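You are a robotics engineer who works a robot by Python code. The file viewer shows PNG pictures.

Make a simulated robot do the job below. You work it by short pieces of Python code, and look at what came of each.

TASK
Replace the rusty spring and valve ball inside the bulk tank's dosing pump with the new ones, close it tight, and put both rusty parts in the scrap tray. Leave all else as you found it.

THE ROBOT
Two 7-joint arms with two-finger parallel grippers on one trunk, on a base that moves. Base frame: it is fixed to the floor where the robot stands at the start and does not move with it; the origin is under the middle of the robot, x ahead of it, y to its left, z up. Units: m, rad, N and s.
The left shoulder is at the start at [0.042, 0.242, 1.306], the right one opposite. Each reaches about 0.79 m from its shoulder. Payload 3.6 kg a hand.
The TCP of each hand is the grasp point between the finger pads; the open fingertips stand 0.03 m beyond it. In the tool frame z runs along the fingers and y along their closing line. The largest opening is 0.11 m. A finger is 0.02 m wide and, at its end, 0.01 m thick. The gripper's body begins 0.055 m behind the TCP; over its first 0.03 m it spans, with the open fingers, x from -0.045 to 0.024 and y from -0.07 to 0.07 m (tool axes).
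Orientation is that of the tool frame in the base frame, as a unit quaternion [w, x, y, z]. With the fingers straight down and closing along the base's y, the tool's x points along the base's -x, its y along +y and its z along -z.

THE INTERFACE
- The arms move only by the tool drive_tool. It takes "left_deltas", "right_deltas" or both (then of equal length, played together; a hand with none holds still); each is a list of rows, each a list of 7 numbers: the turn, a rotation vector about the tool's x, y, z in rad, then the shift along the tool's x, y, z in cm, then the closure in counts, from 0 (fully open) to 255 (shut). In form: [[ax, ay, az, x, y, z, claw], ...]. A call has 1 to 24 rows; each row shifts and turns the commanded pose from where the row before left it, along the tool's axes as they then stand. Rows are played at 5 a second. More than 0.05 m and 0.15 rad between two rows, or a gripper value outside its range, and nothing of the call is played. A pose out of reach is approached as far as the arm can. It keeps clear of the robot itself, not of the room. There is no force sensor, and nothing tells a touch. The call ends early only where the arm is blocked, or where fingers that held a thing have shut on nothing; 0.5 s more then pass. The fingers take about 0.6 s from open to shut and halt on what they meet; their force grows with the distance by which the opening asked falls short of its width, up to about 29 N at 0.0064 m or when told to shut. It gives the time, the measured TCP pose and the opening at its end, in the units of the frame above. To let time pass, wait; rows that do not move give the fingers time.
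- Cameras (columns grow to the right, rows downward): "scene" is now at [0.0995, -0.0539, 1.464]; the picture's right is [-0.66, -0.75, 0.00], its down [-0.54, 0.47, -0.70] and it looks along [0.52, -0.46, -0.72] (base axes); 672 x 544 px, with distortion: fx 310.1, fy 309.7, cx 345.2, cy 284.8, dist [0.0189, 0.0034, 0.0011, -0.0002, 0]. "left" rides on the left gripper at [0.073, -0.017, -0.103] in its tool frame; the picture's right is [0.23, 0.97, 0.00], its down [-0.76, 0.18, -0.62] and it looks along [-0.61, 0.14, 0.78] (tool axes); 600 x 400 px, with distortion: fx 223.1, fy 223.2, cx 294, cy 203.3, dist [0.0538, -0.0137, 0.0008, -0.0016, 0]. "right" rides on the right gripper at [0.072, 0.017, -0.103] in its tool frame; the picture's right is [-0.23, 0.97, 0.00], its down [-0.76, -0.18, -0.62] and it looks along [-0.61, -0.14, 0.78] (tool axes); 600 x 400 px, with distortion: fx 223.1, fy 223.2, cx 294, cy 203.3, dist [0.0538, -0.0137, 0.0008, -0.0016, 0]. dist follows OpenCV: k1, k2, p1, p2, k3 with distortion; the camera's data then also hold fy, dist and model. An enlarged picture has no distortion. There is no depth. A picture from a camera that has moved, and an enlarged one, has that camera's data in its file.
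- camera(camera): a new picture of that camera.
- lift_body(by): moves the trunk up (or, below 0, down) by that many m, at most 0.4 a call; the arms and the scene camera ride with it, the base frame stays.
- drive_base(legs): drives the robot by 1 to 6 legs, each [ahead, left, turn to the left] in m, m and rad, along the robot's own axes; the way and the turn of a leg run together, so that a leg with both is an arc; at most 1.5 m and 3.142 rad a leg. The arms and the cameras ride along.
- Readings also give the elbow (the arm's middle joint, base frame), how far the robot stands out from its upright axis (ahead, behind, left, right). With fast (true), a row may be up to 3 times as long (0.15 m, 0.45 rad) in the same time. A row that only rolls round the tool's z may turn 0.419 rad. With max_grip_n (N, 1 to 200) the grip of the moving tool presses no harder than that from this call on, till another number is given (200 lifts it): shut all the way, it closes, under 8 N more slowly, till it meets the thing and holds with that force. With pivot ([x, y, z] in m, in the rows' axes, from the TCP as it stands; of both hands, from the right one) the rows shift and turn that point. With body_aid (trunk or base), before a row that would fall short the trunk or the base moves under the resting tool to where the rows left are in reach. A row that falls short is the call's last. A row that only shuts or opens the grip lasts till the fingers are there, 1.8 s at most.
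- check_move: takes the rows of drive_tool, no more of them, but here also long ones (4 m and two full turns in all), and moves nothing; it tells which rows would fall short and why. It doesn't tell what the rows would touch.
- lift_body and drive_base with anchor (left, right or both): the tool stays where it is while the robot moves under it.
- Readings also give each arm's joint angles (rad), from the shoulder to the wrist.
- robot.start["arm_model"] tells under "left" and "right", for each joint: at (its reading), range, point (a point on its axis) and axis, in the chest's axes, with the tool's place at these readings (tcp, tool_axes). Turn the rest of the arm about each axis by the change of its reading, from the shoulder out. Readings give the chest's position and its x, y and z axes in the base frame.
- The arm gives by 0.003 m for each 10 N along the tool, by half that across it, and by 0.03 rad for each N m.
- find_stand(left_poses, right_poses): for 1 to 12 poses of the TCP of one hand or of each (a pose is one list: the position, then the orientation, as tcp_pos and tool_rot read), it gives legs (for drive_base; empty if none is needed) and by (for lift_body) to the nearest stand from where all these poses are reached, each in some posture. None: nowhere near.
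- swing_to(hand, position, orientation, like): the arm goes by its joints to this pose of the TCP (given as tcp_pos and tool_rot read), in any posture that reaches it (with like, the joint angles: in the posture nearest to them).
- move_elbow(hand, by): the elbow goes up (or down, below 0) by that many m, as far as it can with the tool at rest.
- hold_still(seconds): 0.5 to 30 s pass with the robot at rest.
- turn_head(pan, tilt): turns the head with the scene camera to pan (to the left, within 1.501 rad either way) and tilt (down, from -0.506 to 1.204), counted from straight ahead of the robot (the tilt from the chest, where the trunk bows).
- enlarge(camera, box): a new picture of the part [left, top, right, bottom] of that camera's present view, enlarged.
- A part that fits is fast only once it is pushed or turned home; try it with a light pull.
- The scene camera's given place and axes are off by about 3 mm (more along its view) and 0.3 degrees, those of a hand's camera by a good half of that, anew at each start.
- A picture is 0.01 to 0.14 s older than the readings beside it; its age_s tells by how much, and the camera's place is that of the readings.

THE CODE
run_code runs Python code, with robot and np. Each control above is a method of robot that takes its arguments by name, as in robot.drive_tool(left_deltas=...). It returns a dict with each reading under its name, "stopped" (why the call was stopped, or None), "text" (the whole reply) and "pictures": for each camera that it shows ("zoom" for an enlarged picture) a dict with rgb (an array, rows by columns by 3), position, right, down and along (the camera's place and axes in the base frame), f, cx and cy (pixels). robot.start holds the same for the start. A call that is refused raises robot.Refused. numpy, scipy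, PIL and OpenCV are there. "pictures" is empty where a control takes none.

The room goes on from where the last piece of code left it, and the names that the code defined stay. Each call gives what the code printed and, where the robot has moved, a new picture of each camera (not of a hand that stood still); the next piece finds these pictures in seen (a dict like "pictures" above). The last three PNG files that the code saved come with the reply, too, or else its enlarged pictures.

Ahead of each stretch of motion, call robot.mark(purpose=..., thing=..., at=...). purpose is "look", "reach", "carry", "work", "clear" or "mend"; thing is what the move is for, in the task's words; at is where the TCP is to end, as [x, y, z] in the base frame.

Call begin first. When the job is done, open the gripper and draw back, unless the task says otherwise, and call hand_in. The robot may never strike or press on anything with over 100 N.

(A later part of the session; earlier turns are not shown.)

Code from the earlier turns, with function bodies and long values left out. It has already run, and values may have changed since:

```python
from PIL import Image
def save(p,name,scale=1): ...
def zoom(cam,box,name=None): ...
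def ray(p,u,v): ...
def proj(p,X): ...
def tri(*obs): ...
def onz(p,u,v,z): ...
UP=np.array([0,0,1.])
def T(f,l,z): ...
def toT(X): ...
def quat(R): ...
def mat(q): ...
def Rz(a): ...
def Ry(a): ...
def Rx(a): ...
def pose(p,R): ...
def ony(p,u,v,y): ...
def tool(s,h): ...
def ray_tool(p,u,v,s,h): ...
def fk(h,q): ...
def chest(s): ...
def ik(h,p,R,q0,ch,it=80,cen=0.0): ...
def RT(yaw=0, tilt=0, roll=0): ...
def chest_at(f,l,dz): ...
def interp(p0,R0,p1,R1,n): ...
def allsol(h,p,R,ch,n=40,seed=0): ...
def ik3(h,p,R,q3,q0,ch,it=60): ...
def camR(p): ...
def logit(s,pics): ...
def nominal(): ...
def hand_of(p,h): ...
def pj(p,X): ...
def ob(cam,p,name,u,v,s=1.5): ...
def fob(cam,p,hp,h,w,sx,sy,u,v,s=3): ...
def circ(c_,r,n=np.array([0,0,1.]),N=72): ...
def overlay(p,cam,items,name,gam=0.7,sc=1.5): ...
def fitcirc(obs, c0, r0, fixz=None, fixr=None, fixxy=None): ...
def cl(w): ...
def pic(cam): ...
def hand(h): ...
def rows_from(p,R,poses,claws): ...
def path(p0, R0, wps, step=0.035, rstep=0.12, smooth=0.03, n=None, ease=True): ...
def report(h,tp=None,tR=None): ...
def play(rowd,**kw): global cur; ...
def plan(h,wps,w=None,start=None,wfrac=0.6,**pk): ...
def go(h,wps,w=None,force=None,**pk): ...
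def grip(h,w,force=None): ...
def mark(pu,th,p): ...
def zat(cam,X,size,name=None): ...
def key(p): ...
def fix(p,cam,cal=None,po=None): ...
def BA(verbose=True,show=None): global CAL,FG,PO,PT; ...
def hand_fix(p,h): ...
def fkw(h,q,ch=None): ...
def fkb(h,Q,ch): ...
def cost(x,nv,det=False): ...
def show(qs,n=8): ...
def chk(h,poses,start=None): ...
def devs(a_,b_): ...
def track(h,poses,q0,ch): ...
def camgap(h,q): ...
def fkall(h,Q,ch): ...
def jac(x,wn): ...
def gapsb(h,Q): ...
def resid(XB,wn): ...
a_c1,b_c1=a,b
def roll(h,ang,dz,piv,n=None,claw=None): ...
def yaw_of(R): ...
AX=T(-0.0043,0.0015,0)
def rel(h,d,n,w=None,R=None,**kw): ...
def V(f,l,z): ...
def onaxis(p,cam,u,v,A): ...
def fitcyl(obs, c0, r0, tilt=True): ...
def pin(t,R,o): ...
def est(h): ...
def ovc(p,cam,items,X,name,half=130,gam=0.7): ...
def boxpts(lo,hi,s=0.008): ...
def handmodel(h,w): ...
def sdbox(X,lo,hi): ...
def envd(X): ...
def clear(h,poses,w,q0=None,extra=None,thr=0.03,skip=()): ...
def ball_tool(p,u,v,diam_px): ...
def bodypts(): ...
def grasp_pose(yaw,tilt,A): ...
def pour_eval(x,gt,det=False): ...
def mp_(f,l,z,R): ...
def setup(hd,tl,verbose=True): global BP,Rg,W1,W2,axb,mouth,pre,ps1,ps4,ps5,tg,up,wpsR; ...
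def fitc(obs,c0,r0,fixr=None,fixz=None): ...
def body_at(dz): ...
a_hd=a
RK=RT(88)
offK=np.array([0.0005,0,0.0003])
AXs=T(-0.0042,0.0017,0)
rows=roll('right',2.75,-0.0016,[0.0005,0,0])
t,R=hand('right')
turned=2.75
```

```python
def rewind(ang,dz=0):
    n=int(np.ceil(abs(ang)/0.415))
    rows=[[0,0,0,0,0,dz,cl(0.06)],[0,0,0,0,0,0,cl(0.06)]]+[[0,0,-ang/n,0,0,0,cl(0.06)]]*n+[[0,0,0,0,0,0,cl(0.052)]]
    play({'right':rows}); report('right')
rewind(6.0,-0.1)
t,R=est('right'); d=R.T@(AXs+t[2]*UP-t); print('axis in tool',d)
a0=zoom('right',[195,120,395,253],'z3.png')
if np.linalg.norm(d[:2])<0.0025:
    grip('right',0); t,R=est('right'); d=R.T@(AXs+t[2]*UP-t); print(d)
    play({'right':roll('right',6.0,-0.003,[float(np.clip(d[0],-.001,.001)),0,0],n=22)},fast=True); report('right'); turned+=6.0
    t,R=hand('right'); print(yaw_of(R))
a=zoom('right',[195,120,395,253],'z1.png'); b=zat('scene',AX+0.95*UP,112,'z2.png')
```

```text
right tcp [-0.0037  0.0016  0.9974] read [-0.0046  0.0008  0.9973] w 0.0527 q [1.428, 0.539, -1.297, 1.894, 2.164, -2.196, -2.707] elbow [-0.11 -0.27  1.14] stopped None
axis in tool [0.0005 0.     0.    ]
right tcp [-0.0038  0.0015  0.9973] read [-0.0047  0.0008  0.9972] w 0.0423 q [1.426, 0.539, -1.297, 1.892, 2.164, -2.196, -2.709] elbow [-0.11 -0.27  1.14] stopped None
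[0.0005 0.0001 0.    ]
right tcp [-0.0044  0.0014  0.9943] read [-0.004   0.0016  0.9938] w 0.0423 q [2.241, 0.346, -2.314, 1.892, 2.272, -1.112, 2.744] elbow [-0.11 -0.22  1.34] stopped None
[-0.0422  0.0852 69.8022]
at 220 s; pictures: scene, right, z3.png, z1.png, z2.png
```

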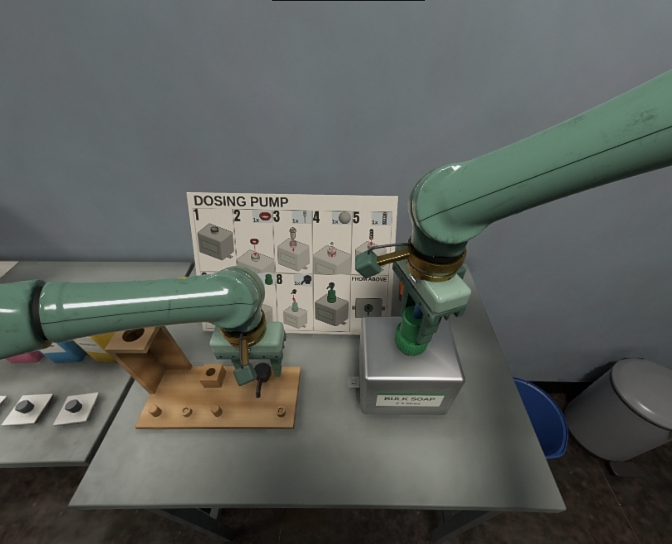

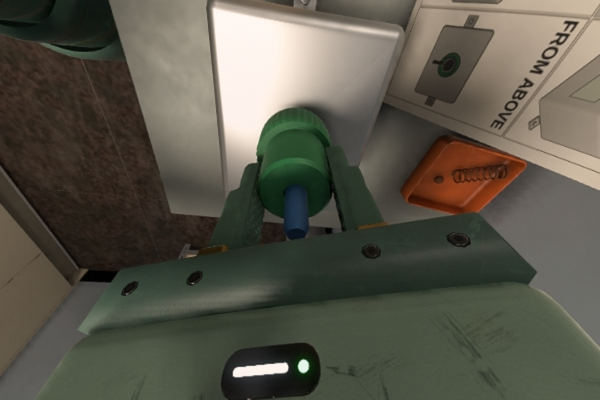

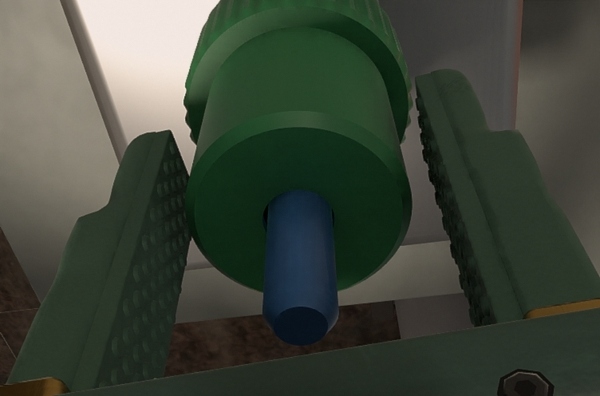

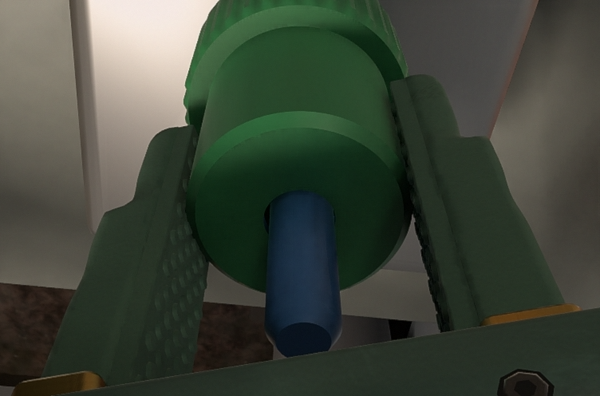

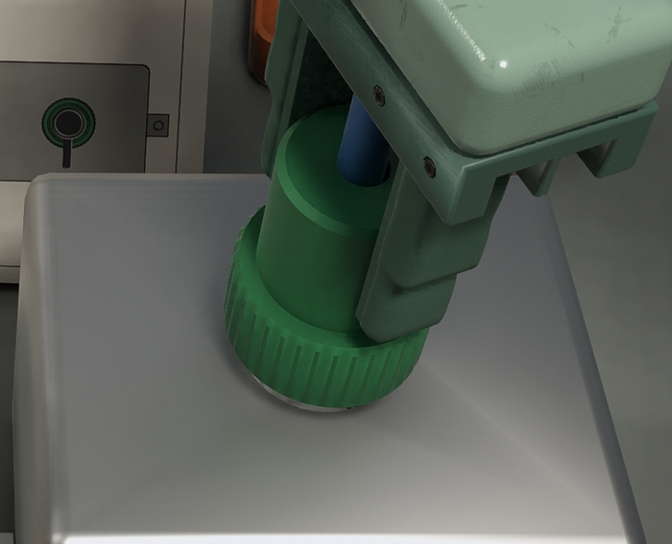

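```python
rewind(6.0,0)
t,R=est('right'); d=R.T@(AXs+t[2]*UP-t); print('axis in tool',d)
if np.linalg.norm(d[:2])<0.0025:
    grip('right',0); t,R=est('right'); d=R.T@(AXs+t[2]*UP-t); print(d)
    play({'right':roll('right',6.0,-0.003,[float(np.clip(d[0],-.001,.001)),0,0],n=22)},fast=True); report('right'); turned+=6.0
    t,R=hand('right'); print(yaw_of(R))
a=zoom('right',[195,120,395,253],'z1.png'); b=zat('scene',AX+0.95*UP,112,'z2.png')
```

```text
right tcp [-0.004   0.0026  0.9945] read [-0.0032  0.0038  0.9955] w 0.0519 q [1.428, 0.532, -1.304, 1.883, 2.161, -2.194, -2.707] elbow [-0.1  -0.26  1.14] stopped None
axis in tool [-0.0014 -0.0007 -0.    ]
right tcp [-0.0051  0.0029  0.9951] read [-0.0039  0.0033  0.9947] w 0.0423 q [1.428, 0.532, -1.304, 1.888, 2.159, -2.192, -2.705] elbow [-0.1  -0.26  1.14] stopped None
[-0.0014  0.0002 -0.    ]
right tcp [-0.0046  0.0031  0.9921] read [-0.0052  0.0025  0.9919] w 0.0423 q [2.225, 0.351, -2.302, 1.89, 2.262, -1.122, 2.754] elbow [-0.11 -0.22  1.34] stopped None
[ 0.008   0.2017 69.7643]
at 231 s; pictures: scene, z1.png, z2.png
```

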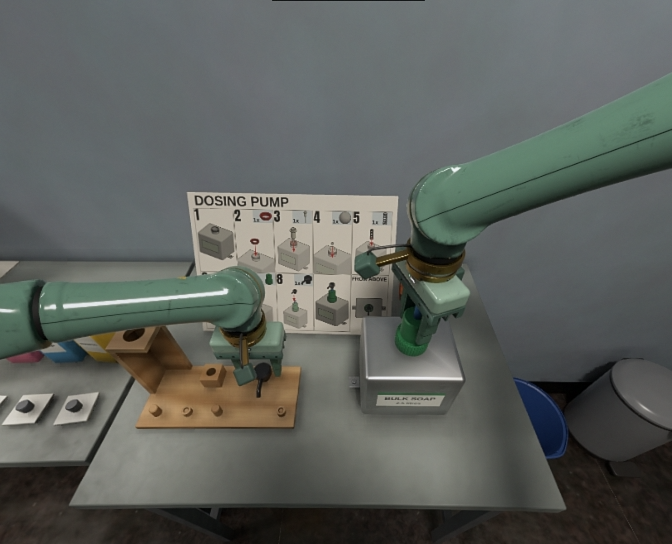

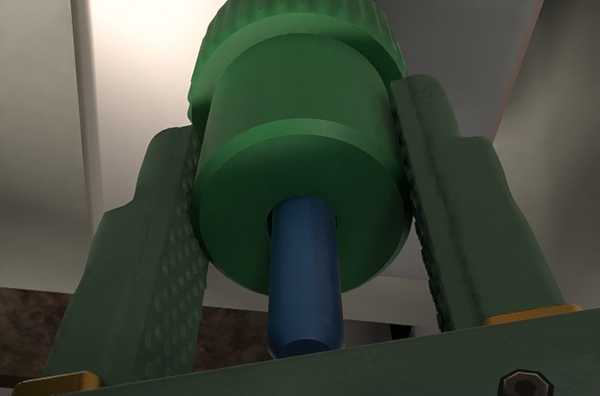

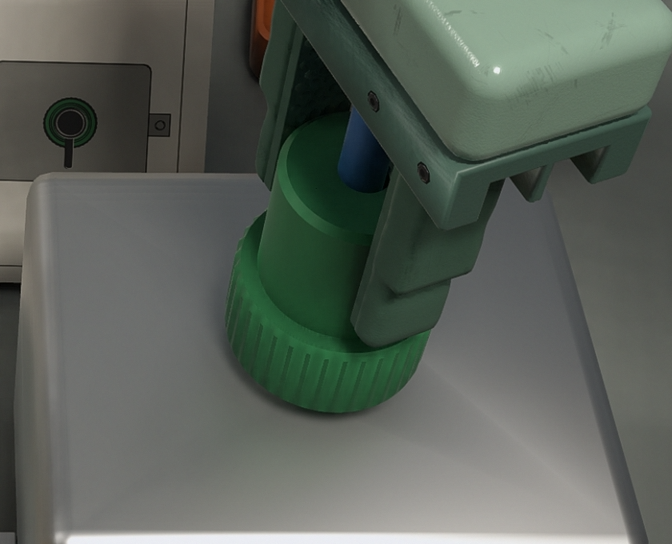

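```python
from scipy.ndimage import map_coordinates
def ribs(p,cam,cen,a0,span=50,z=0.936):
    th=np.radians(np.linspace(a0-span,a0+span,1000)); g_=np.asarray(p['rgb'],float)[:,:,1]; pr=0
    for zz in np.linspace(z-0.005,z+0.005,7):
        uv=proj(fix(p,cam),np.c_[cen[0]+0.0272*np.cos(th),cen[1]+0.0272*np.sin(th),np.full(len(th),zz)]); pr=pr+map_coordinates(g_,[uv[:,1],uv[:,0]],order=1)
    pr=pr-np.polyval(np.polyfit(th-th.mean(),pr,6),th-th.mean()); w=np.hanning(len(th))
    Ns=np.arange(25,70); A=np.array([(pr*w*np.exp(-1j*n*(th-th.mean()))).sum() for n in Ns]); i=np.argmax(abs(A)); return Ns[i],round(float(np.degrees(np.angle(A[i]))/Ns[i]),2)
rewind(6.0,0)
t,R=est('right'); d=R.T@(AXs+t[2]*UP-t); print('axis in tool',d)
play({'right':[[0,0,0,float(d[0]*70),float(d[1]*70),0,cl(0.05)],[0,0,0,0,0,0,255]]}); t,R=est('right'); d=R.T@(AXs+t[2]*UP-t); print(d, yaw_of(R))
piv=[float(np.clip(d[0],-.0007,.0007)),0,0]
KB=[240,95,350,168]
k0=zoom('right',KB,'z3.png')
play({'right':roll('right',3.3,-0.0016,piv,n=23)}); report('right'); turned+=3.3
t,R=hand('right'); print(yaw_of(R),np.degrees(turned))
k1=zoom('right',KB,'z1.png'); b=zat('scene',AX+0.95*UP,112,'z2.png')
```

```text
right tcp [-0.0051  0.0023  0.9924] read [-0.0041  0.0019  0.9925] w 0.0521 q [1.421, 0.541, -1.304, 1.897, 2.143, -2.182, -2.71] elbow [-0.1  -0.27  1.14] stopped None
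axis in tool [-0.0004  0.0003 -0.    ]
[-0.0006  0.0003 -0.    ] [-0.4605  0.344  85.8674]
right tcp [-0.0045  0.0029  0.9911] read [-0.0051  0.0025  0.9911] w 0.0417 q [1.855, 0.538, -1.838, 1.894, 2.119, -1.611, 0.33] elbow [-0.1  -0.27  1.24] stopped None
[  0.0352  -0.2001 -84.9832] 1034.1888202111359
at 241 s; pictures: scene, right, z3.png, z1.png, z2.png
```

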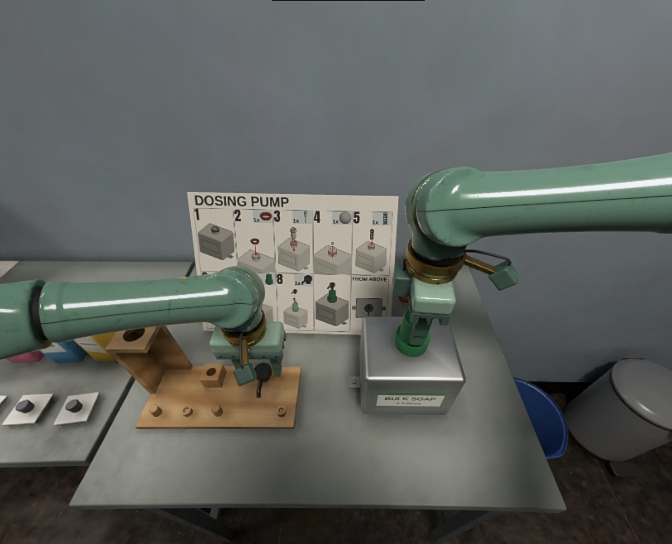

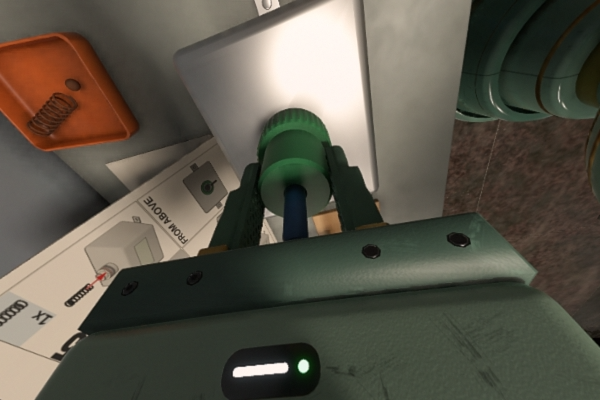

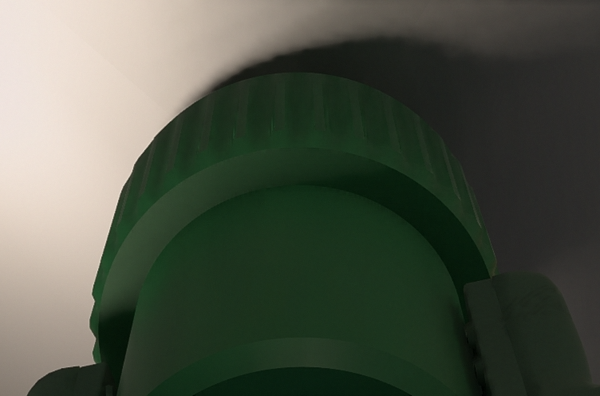

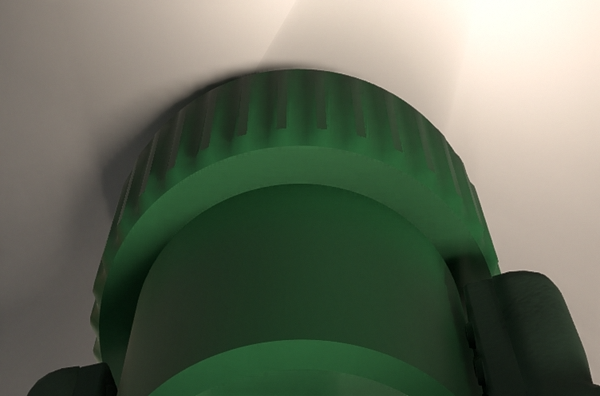

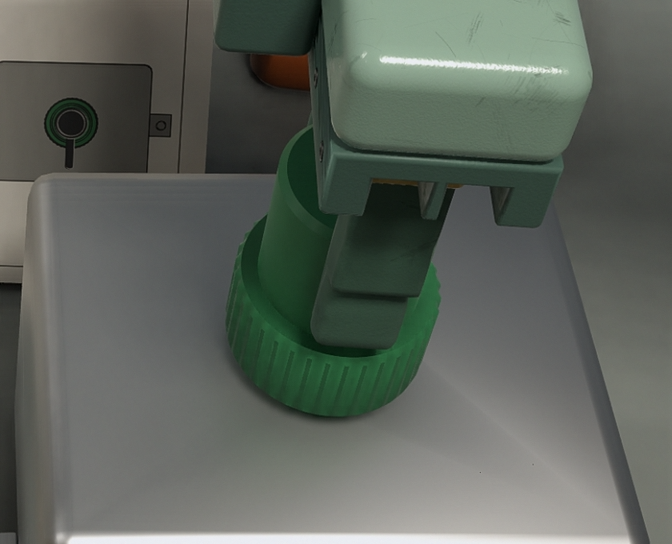

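```python
a0_=np.degrees(np.arctan2(*(b['position']-AXs)[[1,0]]))
def ribhand(k):
    t,R=hand_of(k,'right'); return ribs(k,'right',t+R@np.array([piv[0],0,0.055]),np.degrees(np.arctan2(*(k['position']-t)[[1,0]])),span=40,z=t[2]-0.056)
print('start',ribs(b_c1,'scene',AXs,a0_),'now',ribs(b,'scene',AXs,a0_),'hand',ribhand(k0),ribhand(k1)); b_prev=b
play({'right':roll('right',0.55,-0.0003,piv,n=6)}); report('right'); turned+=0.55
t,R=hand('right'); print(yaw_of(R),np.degrees(turned))
k2=zoom('right',KB,'z1.png'); b=zat('scene',AX+0.95*UP,112,'z2.png'); print('world',ribs(b,'scene',AXs,a0_),'hand',ribhand(k2))
```

```text
start (np.int64(35), 3.04) now (np.int64(35), -3.22) hand (np.int64(35), 4.32) (np.int64(35), -2.94)
right tcp [-0.0057  0.0023  0.9915] read [-0.005   0.0025  0.9908] w 0.0417 q [1.925, 0.518, -1.923, 1.895, 2.128, -1.524, 0.836] elbow [-0.1  -0.26  1.26] stopped None
[  0.1328  -0.0476 -53.7941] 1065.7014989433312
world (np.int64(35), -1.62) hand (np.int64(36), -2.39)
at 243 s; pictures: scene, right, z1.png, z2.png
```

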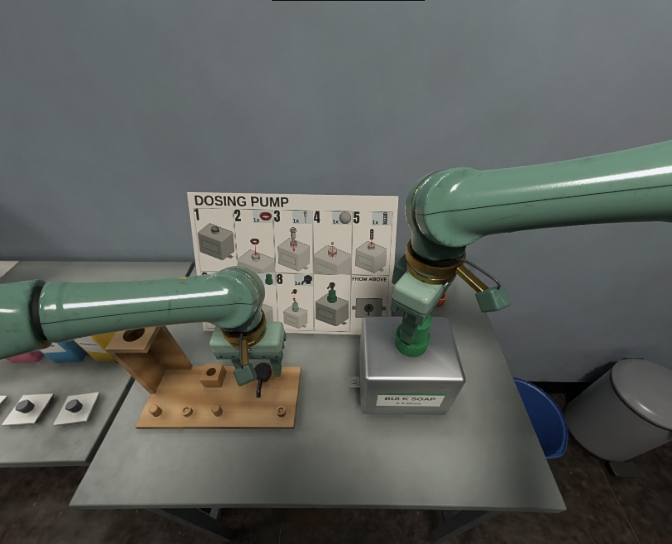

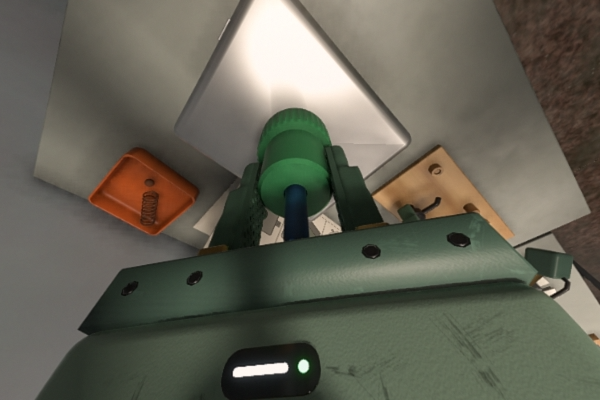

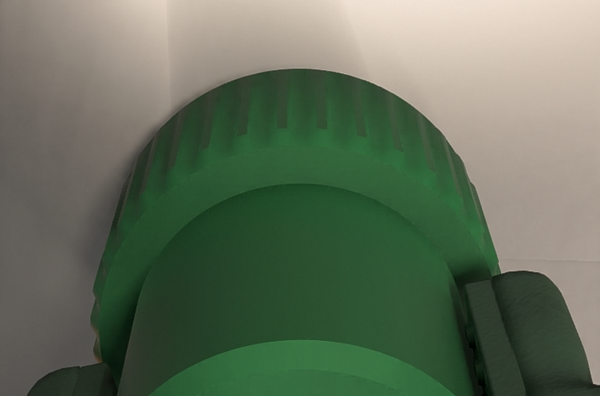

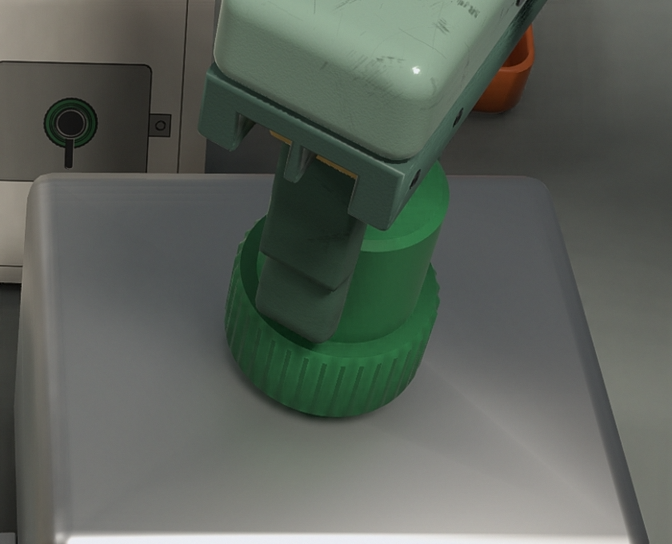

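```python
play({'right':roll('right',0.611,-0.0003,piv,n=7)}); report('right'); turned+=0.611
t,R=hand('right'); print(yaw_of(R),np.degrees(turned))
k3=zoom('right',KB,'z1.png'); b=zat('scene',AX+0.95*UP,112,'z2.png'); print('world',ribs(b,'scene',AXs,a0_),'hand',ribhand(k3))
```

```text
right tcp [-0.0054  0.0015  0.991 ] read [-0.0055  0.0024  0.9899] w 0.042 q [2.004, 0.49, -2.019, 1.897, 2.147, -1.426, 1.388] elbow [-0.1  -0.25  1.28] stopped None
[ -0.0642  -0.023  -19.5157] 1100.7092202258245
world (np.int64(35), 1.22) hand (np.int64(69), 1.36)
at 244 s; pictures: scene, right, z1.png, z2.png
```

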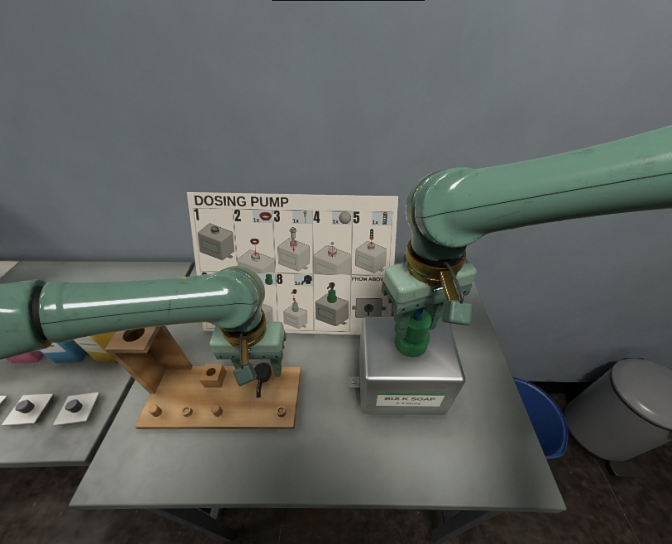

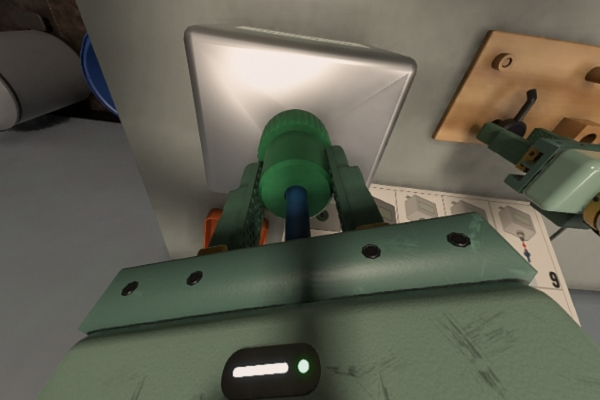

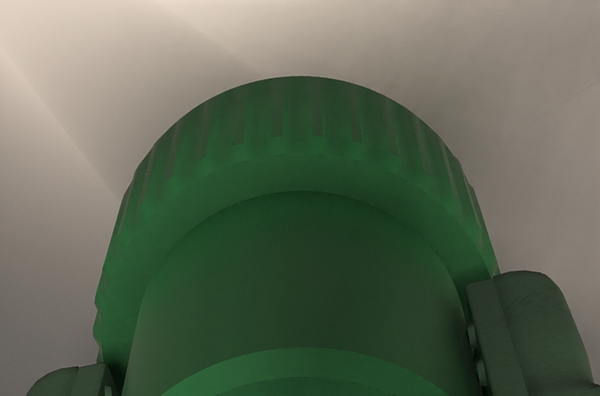

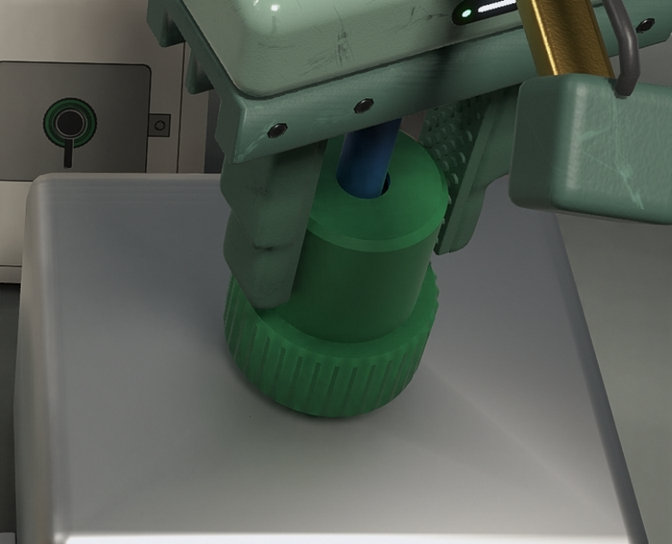

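```python
b_prev=b
play({'right':roll('right',0.262,0,piv,n=4)}); report('right'); turned+=0.262
t,R=hand('right'); print(yaw_of(R),np.degrees(turned))
k4=zoom('right',KB,'z1.png'); b=zat('scene',AX+0.95*UP,112,'z2.png'); print('world',ribs(b,'scene',AXs,a0_),'hand',ribhand(k4))
Image.fromarray(np.concatenate([np.asarray(x['rgb'])[320:430,210:450] for x in (b_c1,b_prev,b)],0).astype(np.uint8)).resize((720,990),Image.LANCZOS).save('z3.png')
```

```text
right tcp [-0.0056  0.0032  0.9913] read [-0.0052  0.0027  0.9902] w 0.0424 q [2.04, 0.473, -2.065, 1.894, 2.164, -1.381, 1.627] elbow [-0.1  -0.25  1.29] stopped None
[-0.1304  0.1655 -4.071 ] 1115.7207144582521
world (np.int64(35), 1.2) hand (np.int64(69), 0.67)
at 246 s; pictures: scene, right, z1.png, z2.png, z3.png
```

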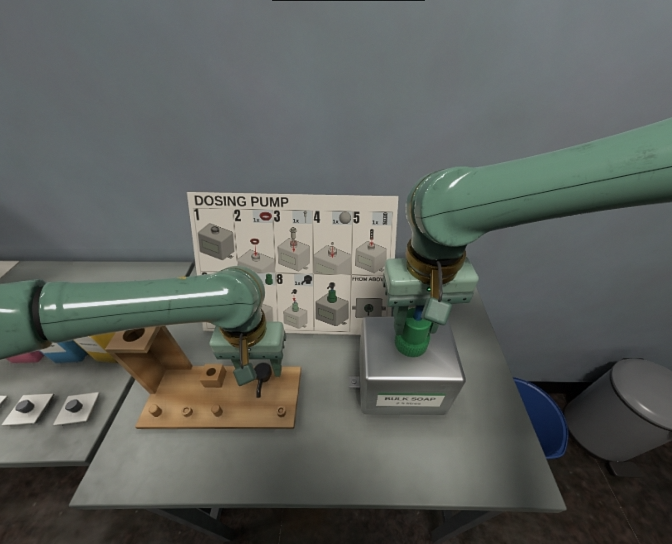

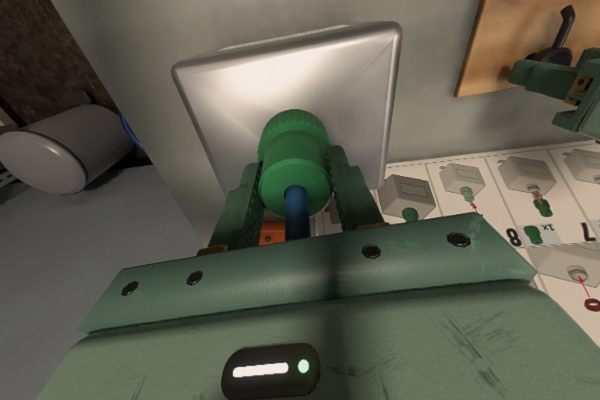

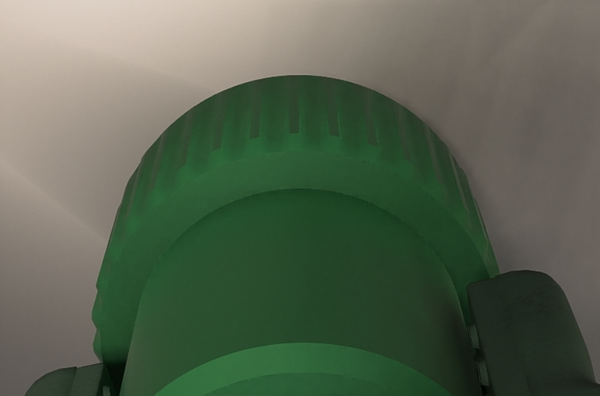

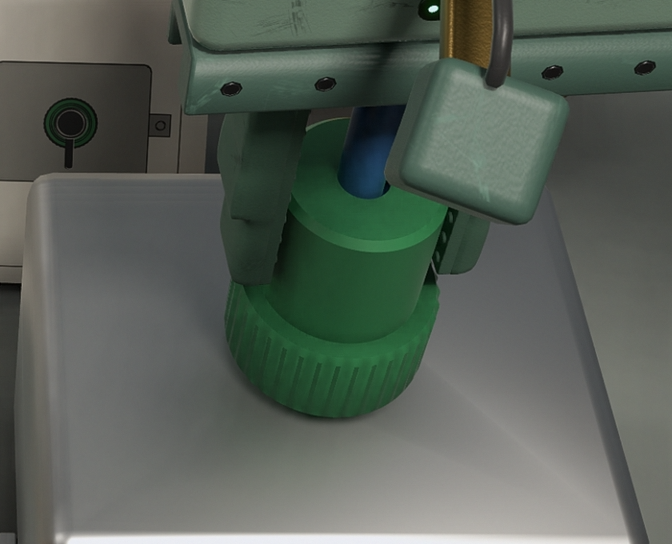

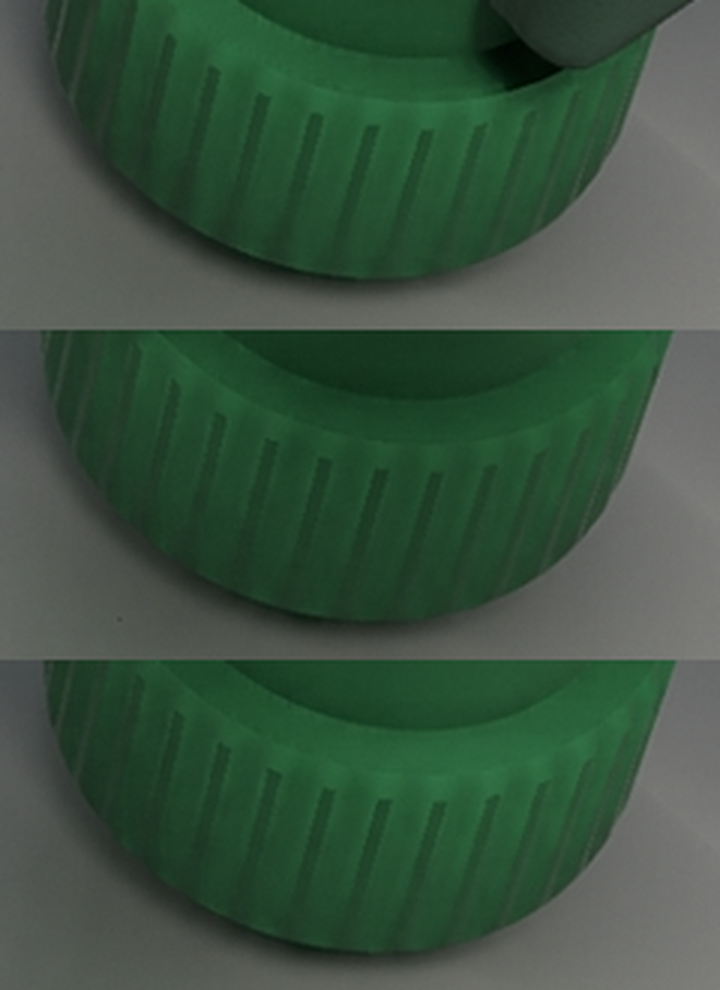

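```python
gR=T(-0.05,-0.22,1.09)
mark('clear','pump collar',gR)
grip('right',0.065); t,R=hand('right')
go('right',[(t+0.095*UP,R),(gR,RT(35))],w=0.08,step=0.028,smooth=0.02)
bc=zat('scene',AX+0.98*UP,100,'z2.png'); rc=zat('right',AX+1.0*UP,120,'z3.png')
t,R=hand('left'); X=onz(fix(a_hd,'left'),289,253,0.8205); print(toT(X),R.T@(X-t))
d=0.75*(X-t); d[2]=0.8305-est('left')[0][2]
mark('reach','dosing pump head',t+d)
play({'left':rel('left',d,3,w=0.046)}); report('left'); t,R=est('left'); print(R.T@(X-t))
a=zoom('left',[220,110,370,210],'z1.png')
```

```text
right tcp [-0.0057  0.0014  0.9919] read [-0.0061  0.0001  0.9914] w 0.0652 q [2.044, 0.475, -2.066, 1.897, 2.166, -1.381, 1.637] elbow [-0.1  -0.25  1.29] stopped None
right tcp [-0.0508 -0.222   1.0892] read [-0.0495 -0.2226  1.0884] w 0.0789 q [2.29, 1.239, -1.997, 2.105, 2.423, -1.932, 0.841] elbow [-0.27 -0.42  1.26] stopped None
   err mm [-0.8 -2.  -0.8] rot [ 0.0075 -0.0062  0.0049] chest z 1.2074
[0.0001 0.2711 0.8205] [-0.0001 -0.0003  0.0225]
left tcp [0.0023 0.2692 0.8324] read [0.0024 0.2707 0.8314] w 0.0482 q [1.356, 0.627, -1.705, 1.738, 1.677, -1.543, 1.627] elbow [-0.13  0.51  1.11] stopped None
[0.0023 0.0011 0.0114]
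at 251 s; pictures: scene, right, left, z2.png, z3.png, z1.png
```

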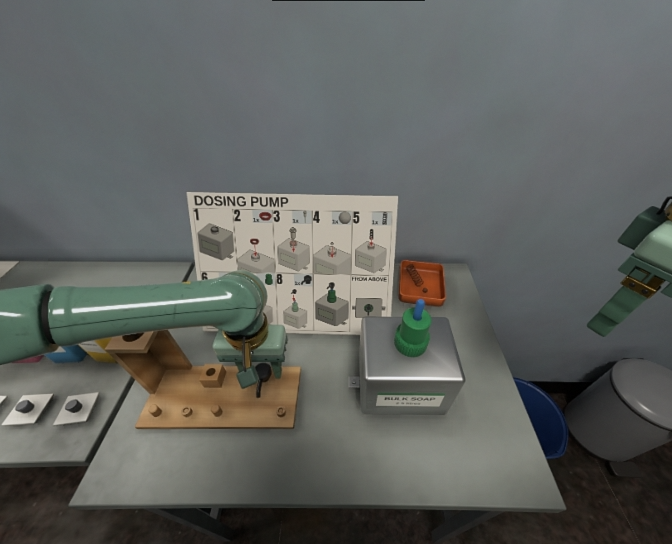

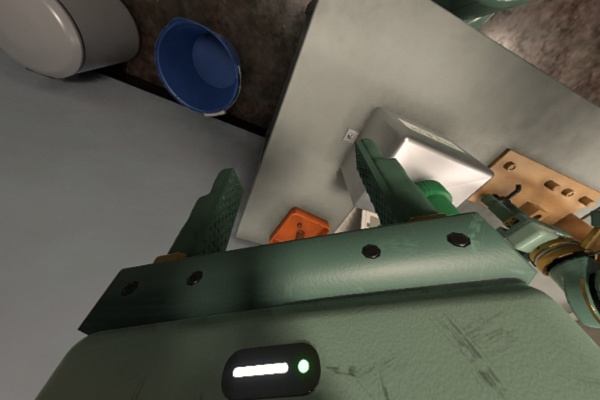

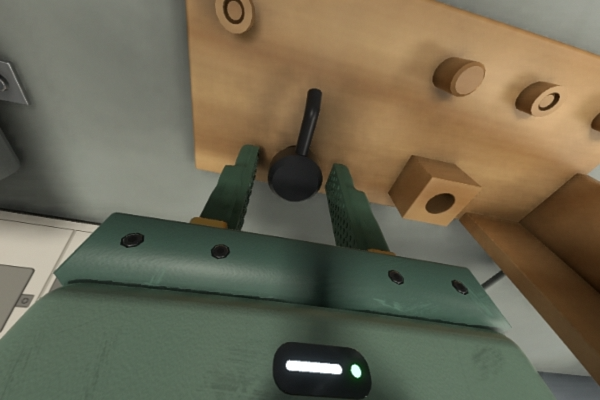

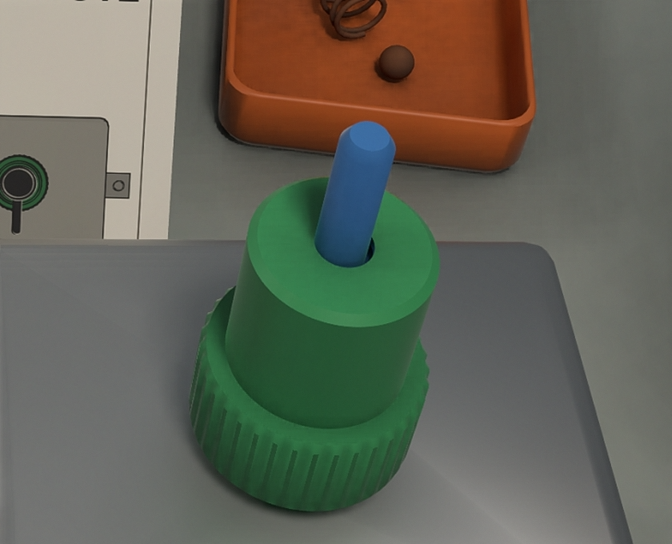

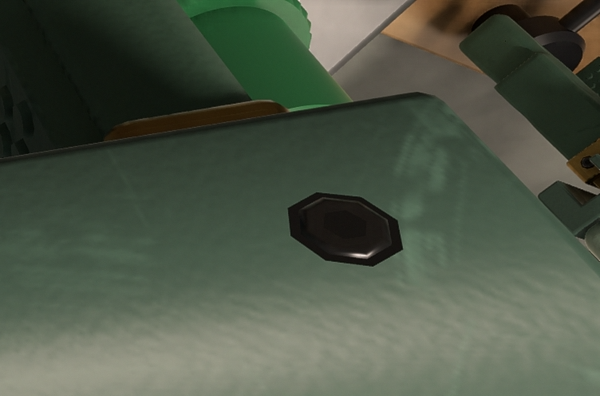

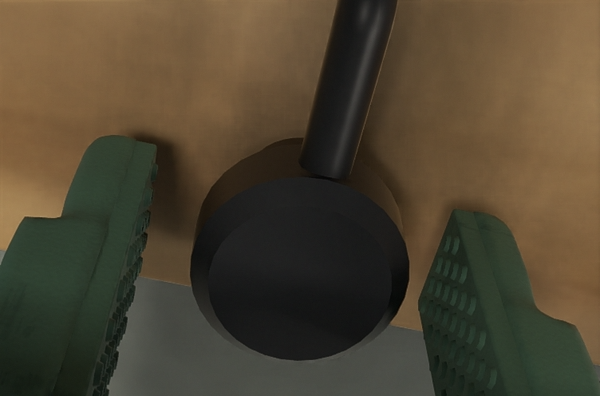

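```python
grip('left',0,force=200); t,R=hand('left'); a0=zoom('left',[220,110,370,210],'z3.png')
STEM=onz(fix(bc,'scene'),369,136,1.0275); print(toT(STEM))
offH=np.array([0.0012,0,0.0405]); R0=RT(0.3)
g=STEM+0.009*UP-R0@offH
mark('carry','dosing pump head',np.r_[g[:2],1.055])
go('left',[(t+0.03*UP,R0),(T(0,0.24,1.0),R0),(T(-0.002,0.12,1.10),R0),(g+0.025*UP,R0),(g,R0)],step=0.028,smooth=0.02)
t,R=est('left'); print(toT(t+R@offH)-toT(STEM))
a=zoom('left',[220,110,370,210],'z1.png'); b=zat('scene',AX+1.03*UP,100,'z2.png')
```

```text
left tcp [0.0026 0.2695 0.8322] read [0.0026 0.271  0.8312] w 0.0327 q [1.354, 0.627, -1.705, 1.737, 1.676, -1.543, 1.627] elbow [-0.13  0.51  1.11] stopped None
[-0.0043  0.0024  1.0275]
left tcp [-0.0027  0.0035  1.0775] read [-0.0021  0.0049  1.0772] w 0.0327 q [1.916, -0.127, -1.637, 1.279, 2.398, -1.868, 1.988] elbow [-0.08  0.29  1.27] stopped None
   err mm [0.4 1.1 0.5] rot [-0.0062  0.0037 -0.0024] chest z 1.2071
[0.0006 0.0016 0.0094]
at 256 s; pictures: scene, left, z3.png, z1.png, z2.png
```

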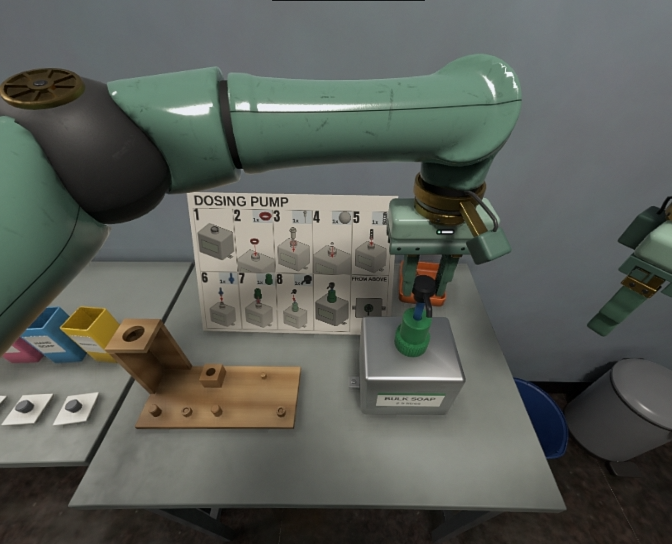

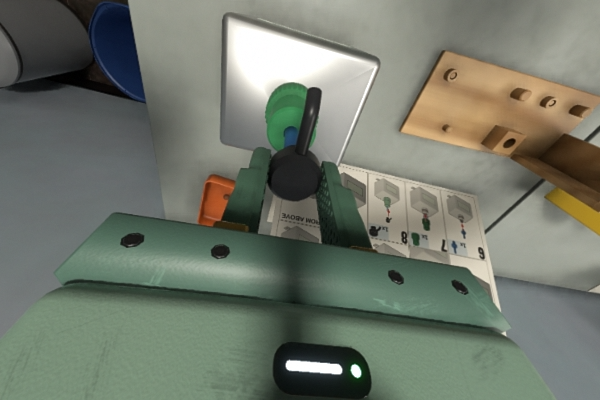

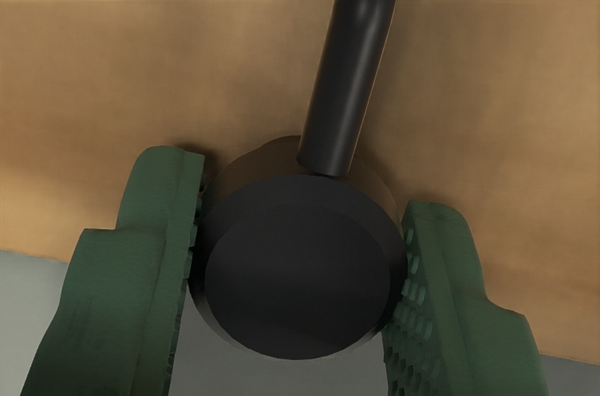

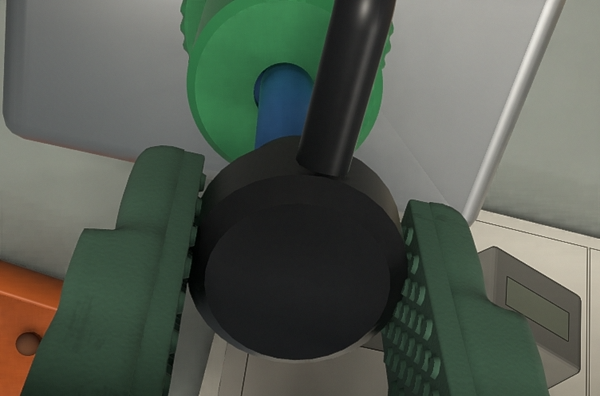

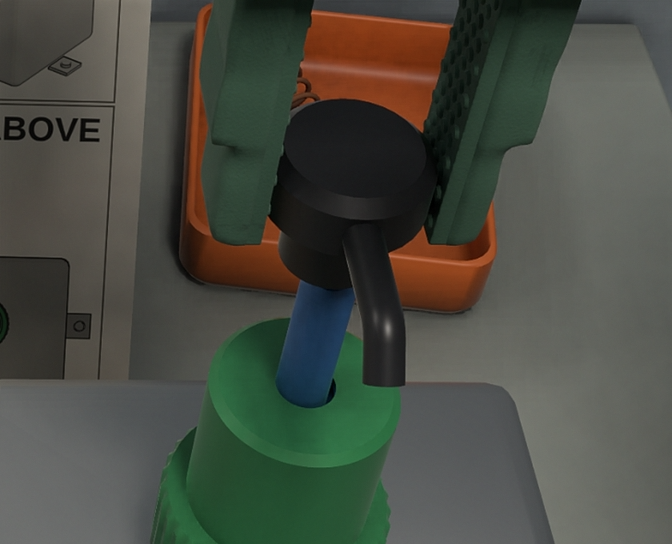

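```python
play({'left':rel('left',V(-0.0004,-0.0016,-0.006),2)}); t,R=est('left'); e=toT(t+R@offH)-toT(STEM); print(e)
b0=zat('scene',AX+1.03*UP,100,'z3.png')
if np.linalg.norm(e[:2])<0.0013:
    play({'left':rel('left',V(-0.4*e[0],-0.4*e[1],-0.010),3)}); report('left'); t,R=est('left'); print(toT(t+R@offH)-toT(STEM))
a=zoom('left',[220,110,370,210],'z1.png'); b=zat('scene',AX+1.03*UP,100,'z2.png')
```

```text
[-0.0008 -0.0005  0.0018]
left tcp [-0.0043  0.0025  1.0628] read [-0.0039  0.0037  1.062 ] w 0.0327 q [1.888, -0.127, -1.649, 1.293, 2.36, -1.838, 1.986] elbow [-0.08  0.29  1.26] stopped None
[-0.001   0.0004 -0.0056]
at 257 s; pictures: scene, left, z3.png, z1.png, z2.png
```

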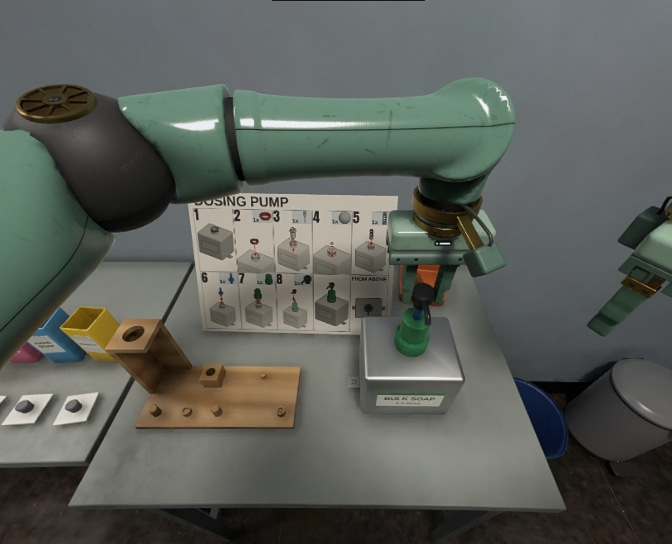

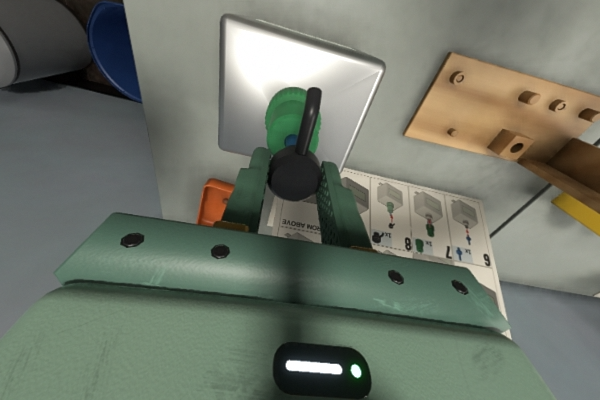

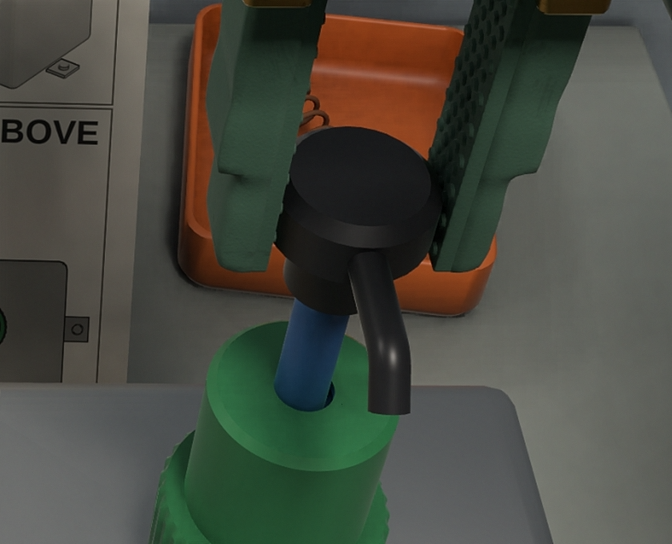

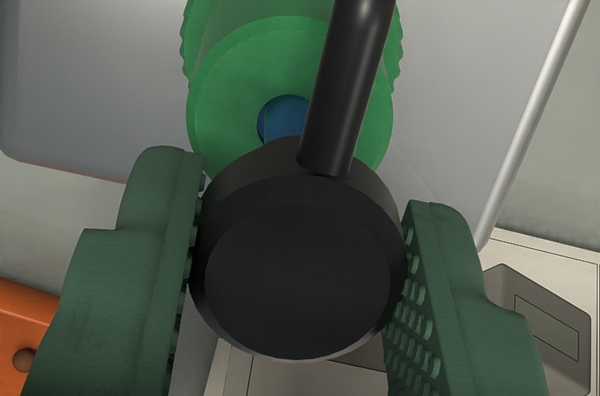

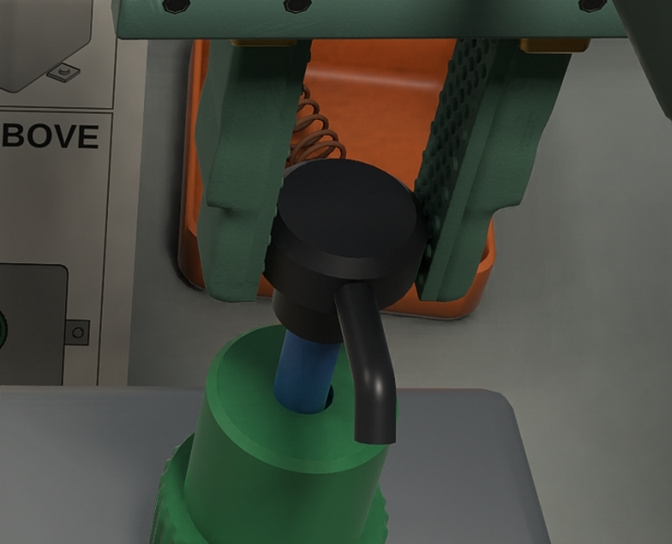

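```python
mark('work','dosing pump head',np.r_[t[:2],1.054])
play({'left':rel('left',V(0.0003,-0.0003,-0.0135),5)}); report('left'); t,R=est('left'); print(toT(t))
a=zoom('left',[220,110,370,210],'z1.png'); b=zat('scene',AX+1.03*UP,100,'z2.png')
```

```text
left tcp [-0.0042  0.0012  1.0546] read [-0.0042  0.0021  1.0538] w 0.0327 q [1.871, -0.134, -1.656, 1.285, 2.339, -1.826, 1.977] elbow [-0.08  0.28  1.25] stopped None
[-0.0042  0.0016  1.0542]
at 259 s; pictures: scene, left, z1.png, z2.png
```

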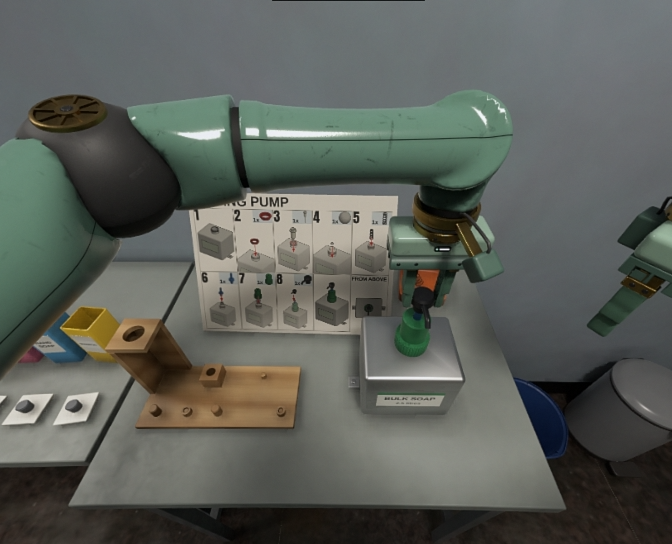

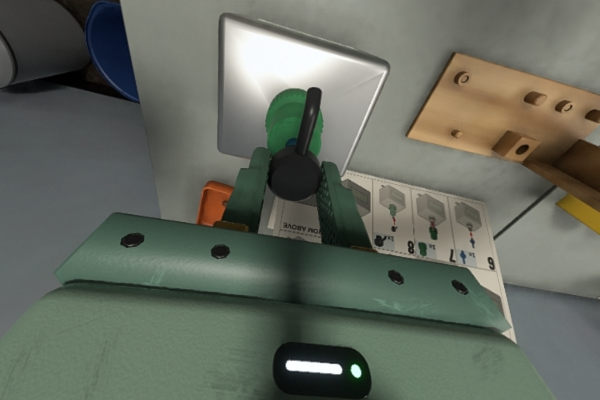

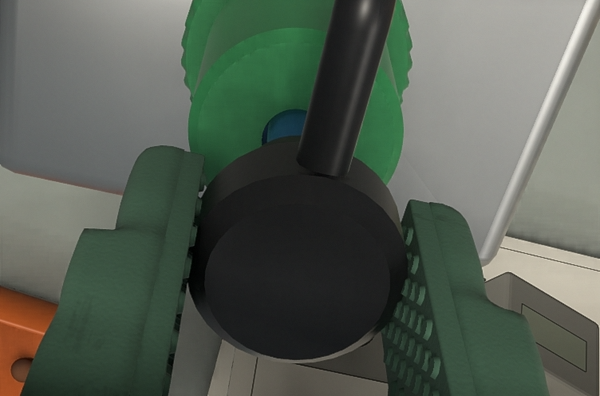

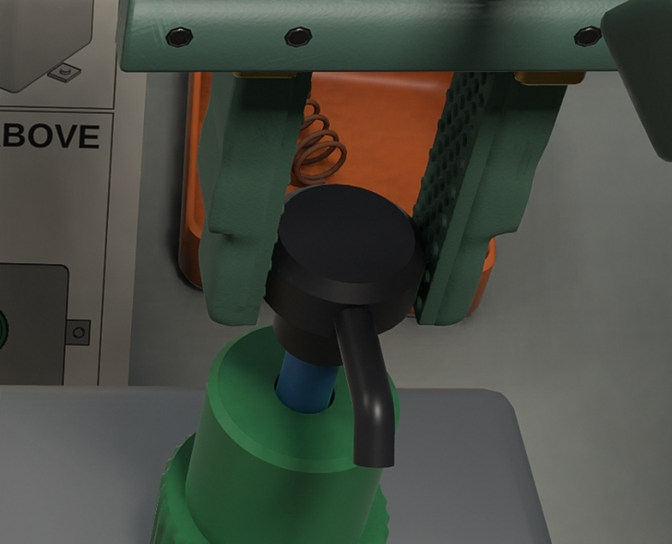

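```python
a_home,b_home=a,b
play({'left':rel('left',V(0,0,0.006),2)}); report('left')
play({'left':[[0,0,0,0,0,0,255]]*3+rel('left',V(0,0,0.007),4)},max_grip_n=2); report('left')
a=zoom('left',[220,110,370,210],'z1.png'); b=zat('scene',AX+1.03*UP,100,'z2.png')
```

```text
left tcp [-0.0054  0.0015  1.0517] read [-0.0047  0.0021  1.054 ] w 0.0327 q [1.874, -0.134, -1.656, 1.29, 2.344, -1.827, 1.981] elbow [-0.08  0.28  1.25] stopped None
left tcp [-0.0046  0.0015  1.0593] read [-0.0041  0.0037  1.0597] w 0.0339 q [1.885, -0.134, -1.655, 1.288, 2.356, -1.836, 1.984] elbow [-0.08  0.28  1.26] stopped None
at 261 s; pictures: scene, left, z1.png, z2.png
```

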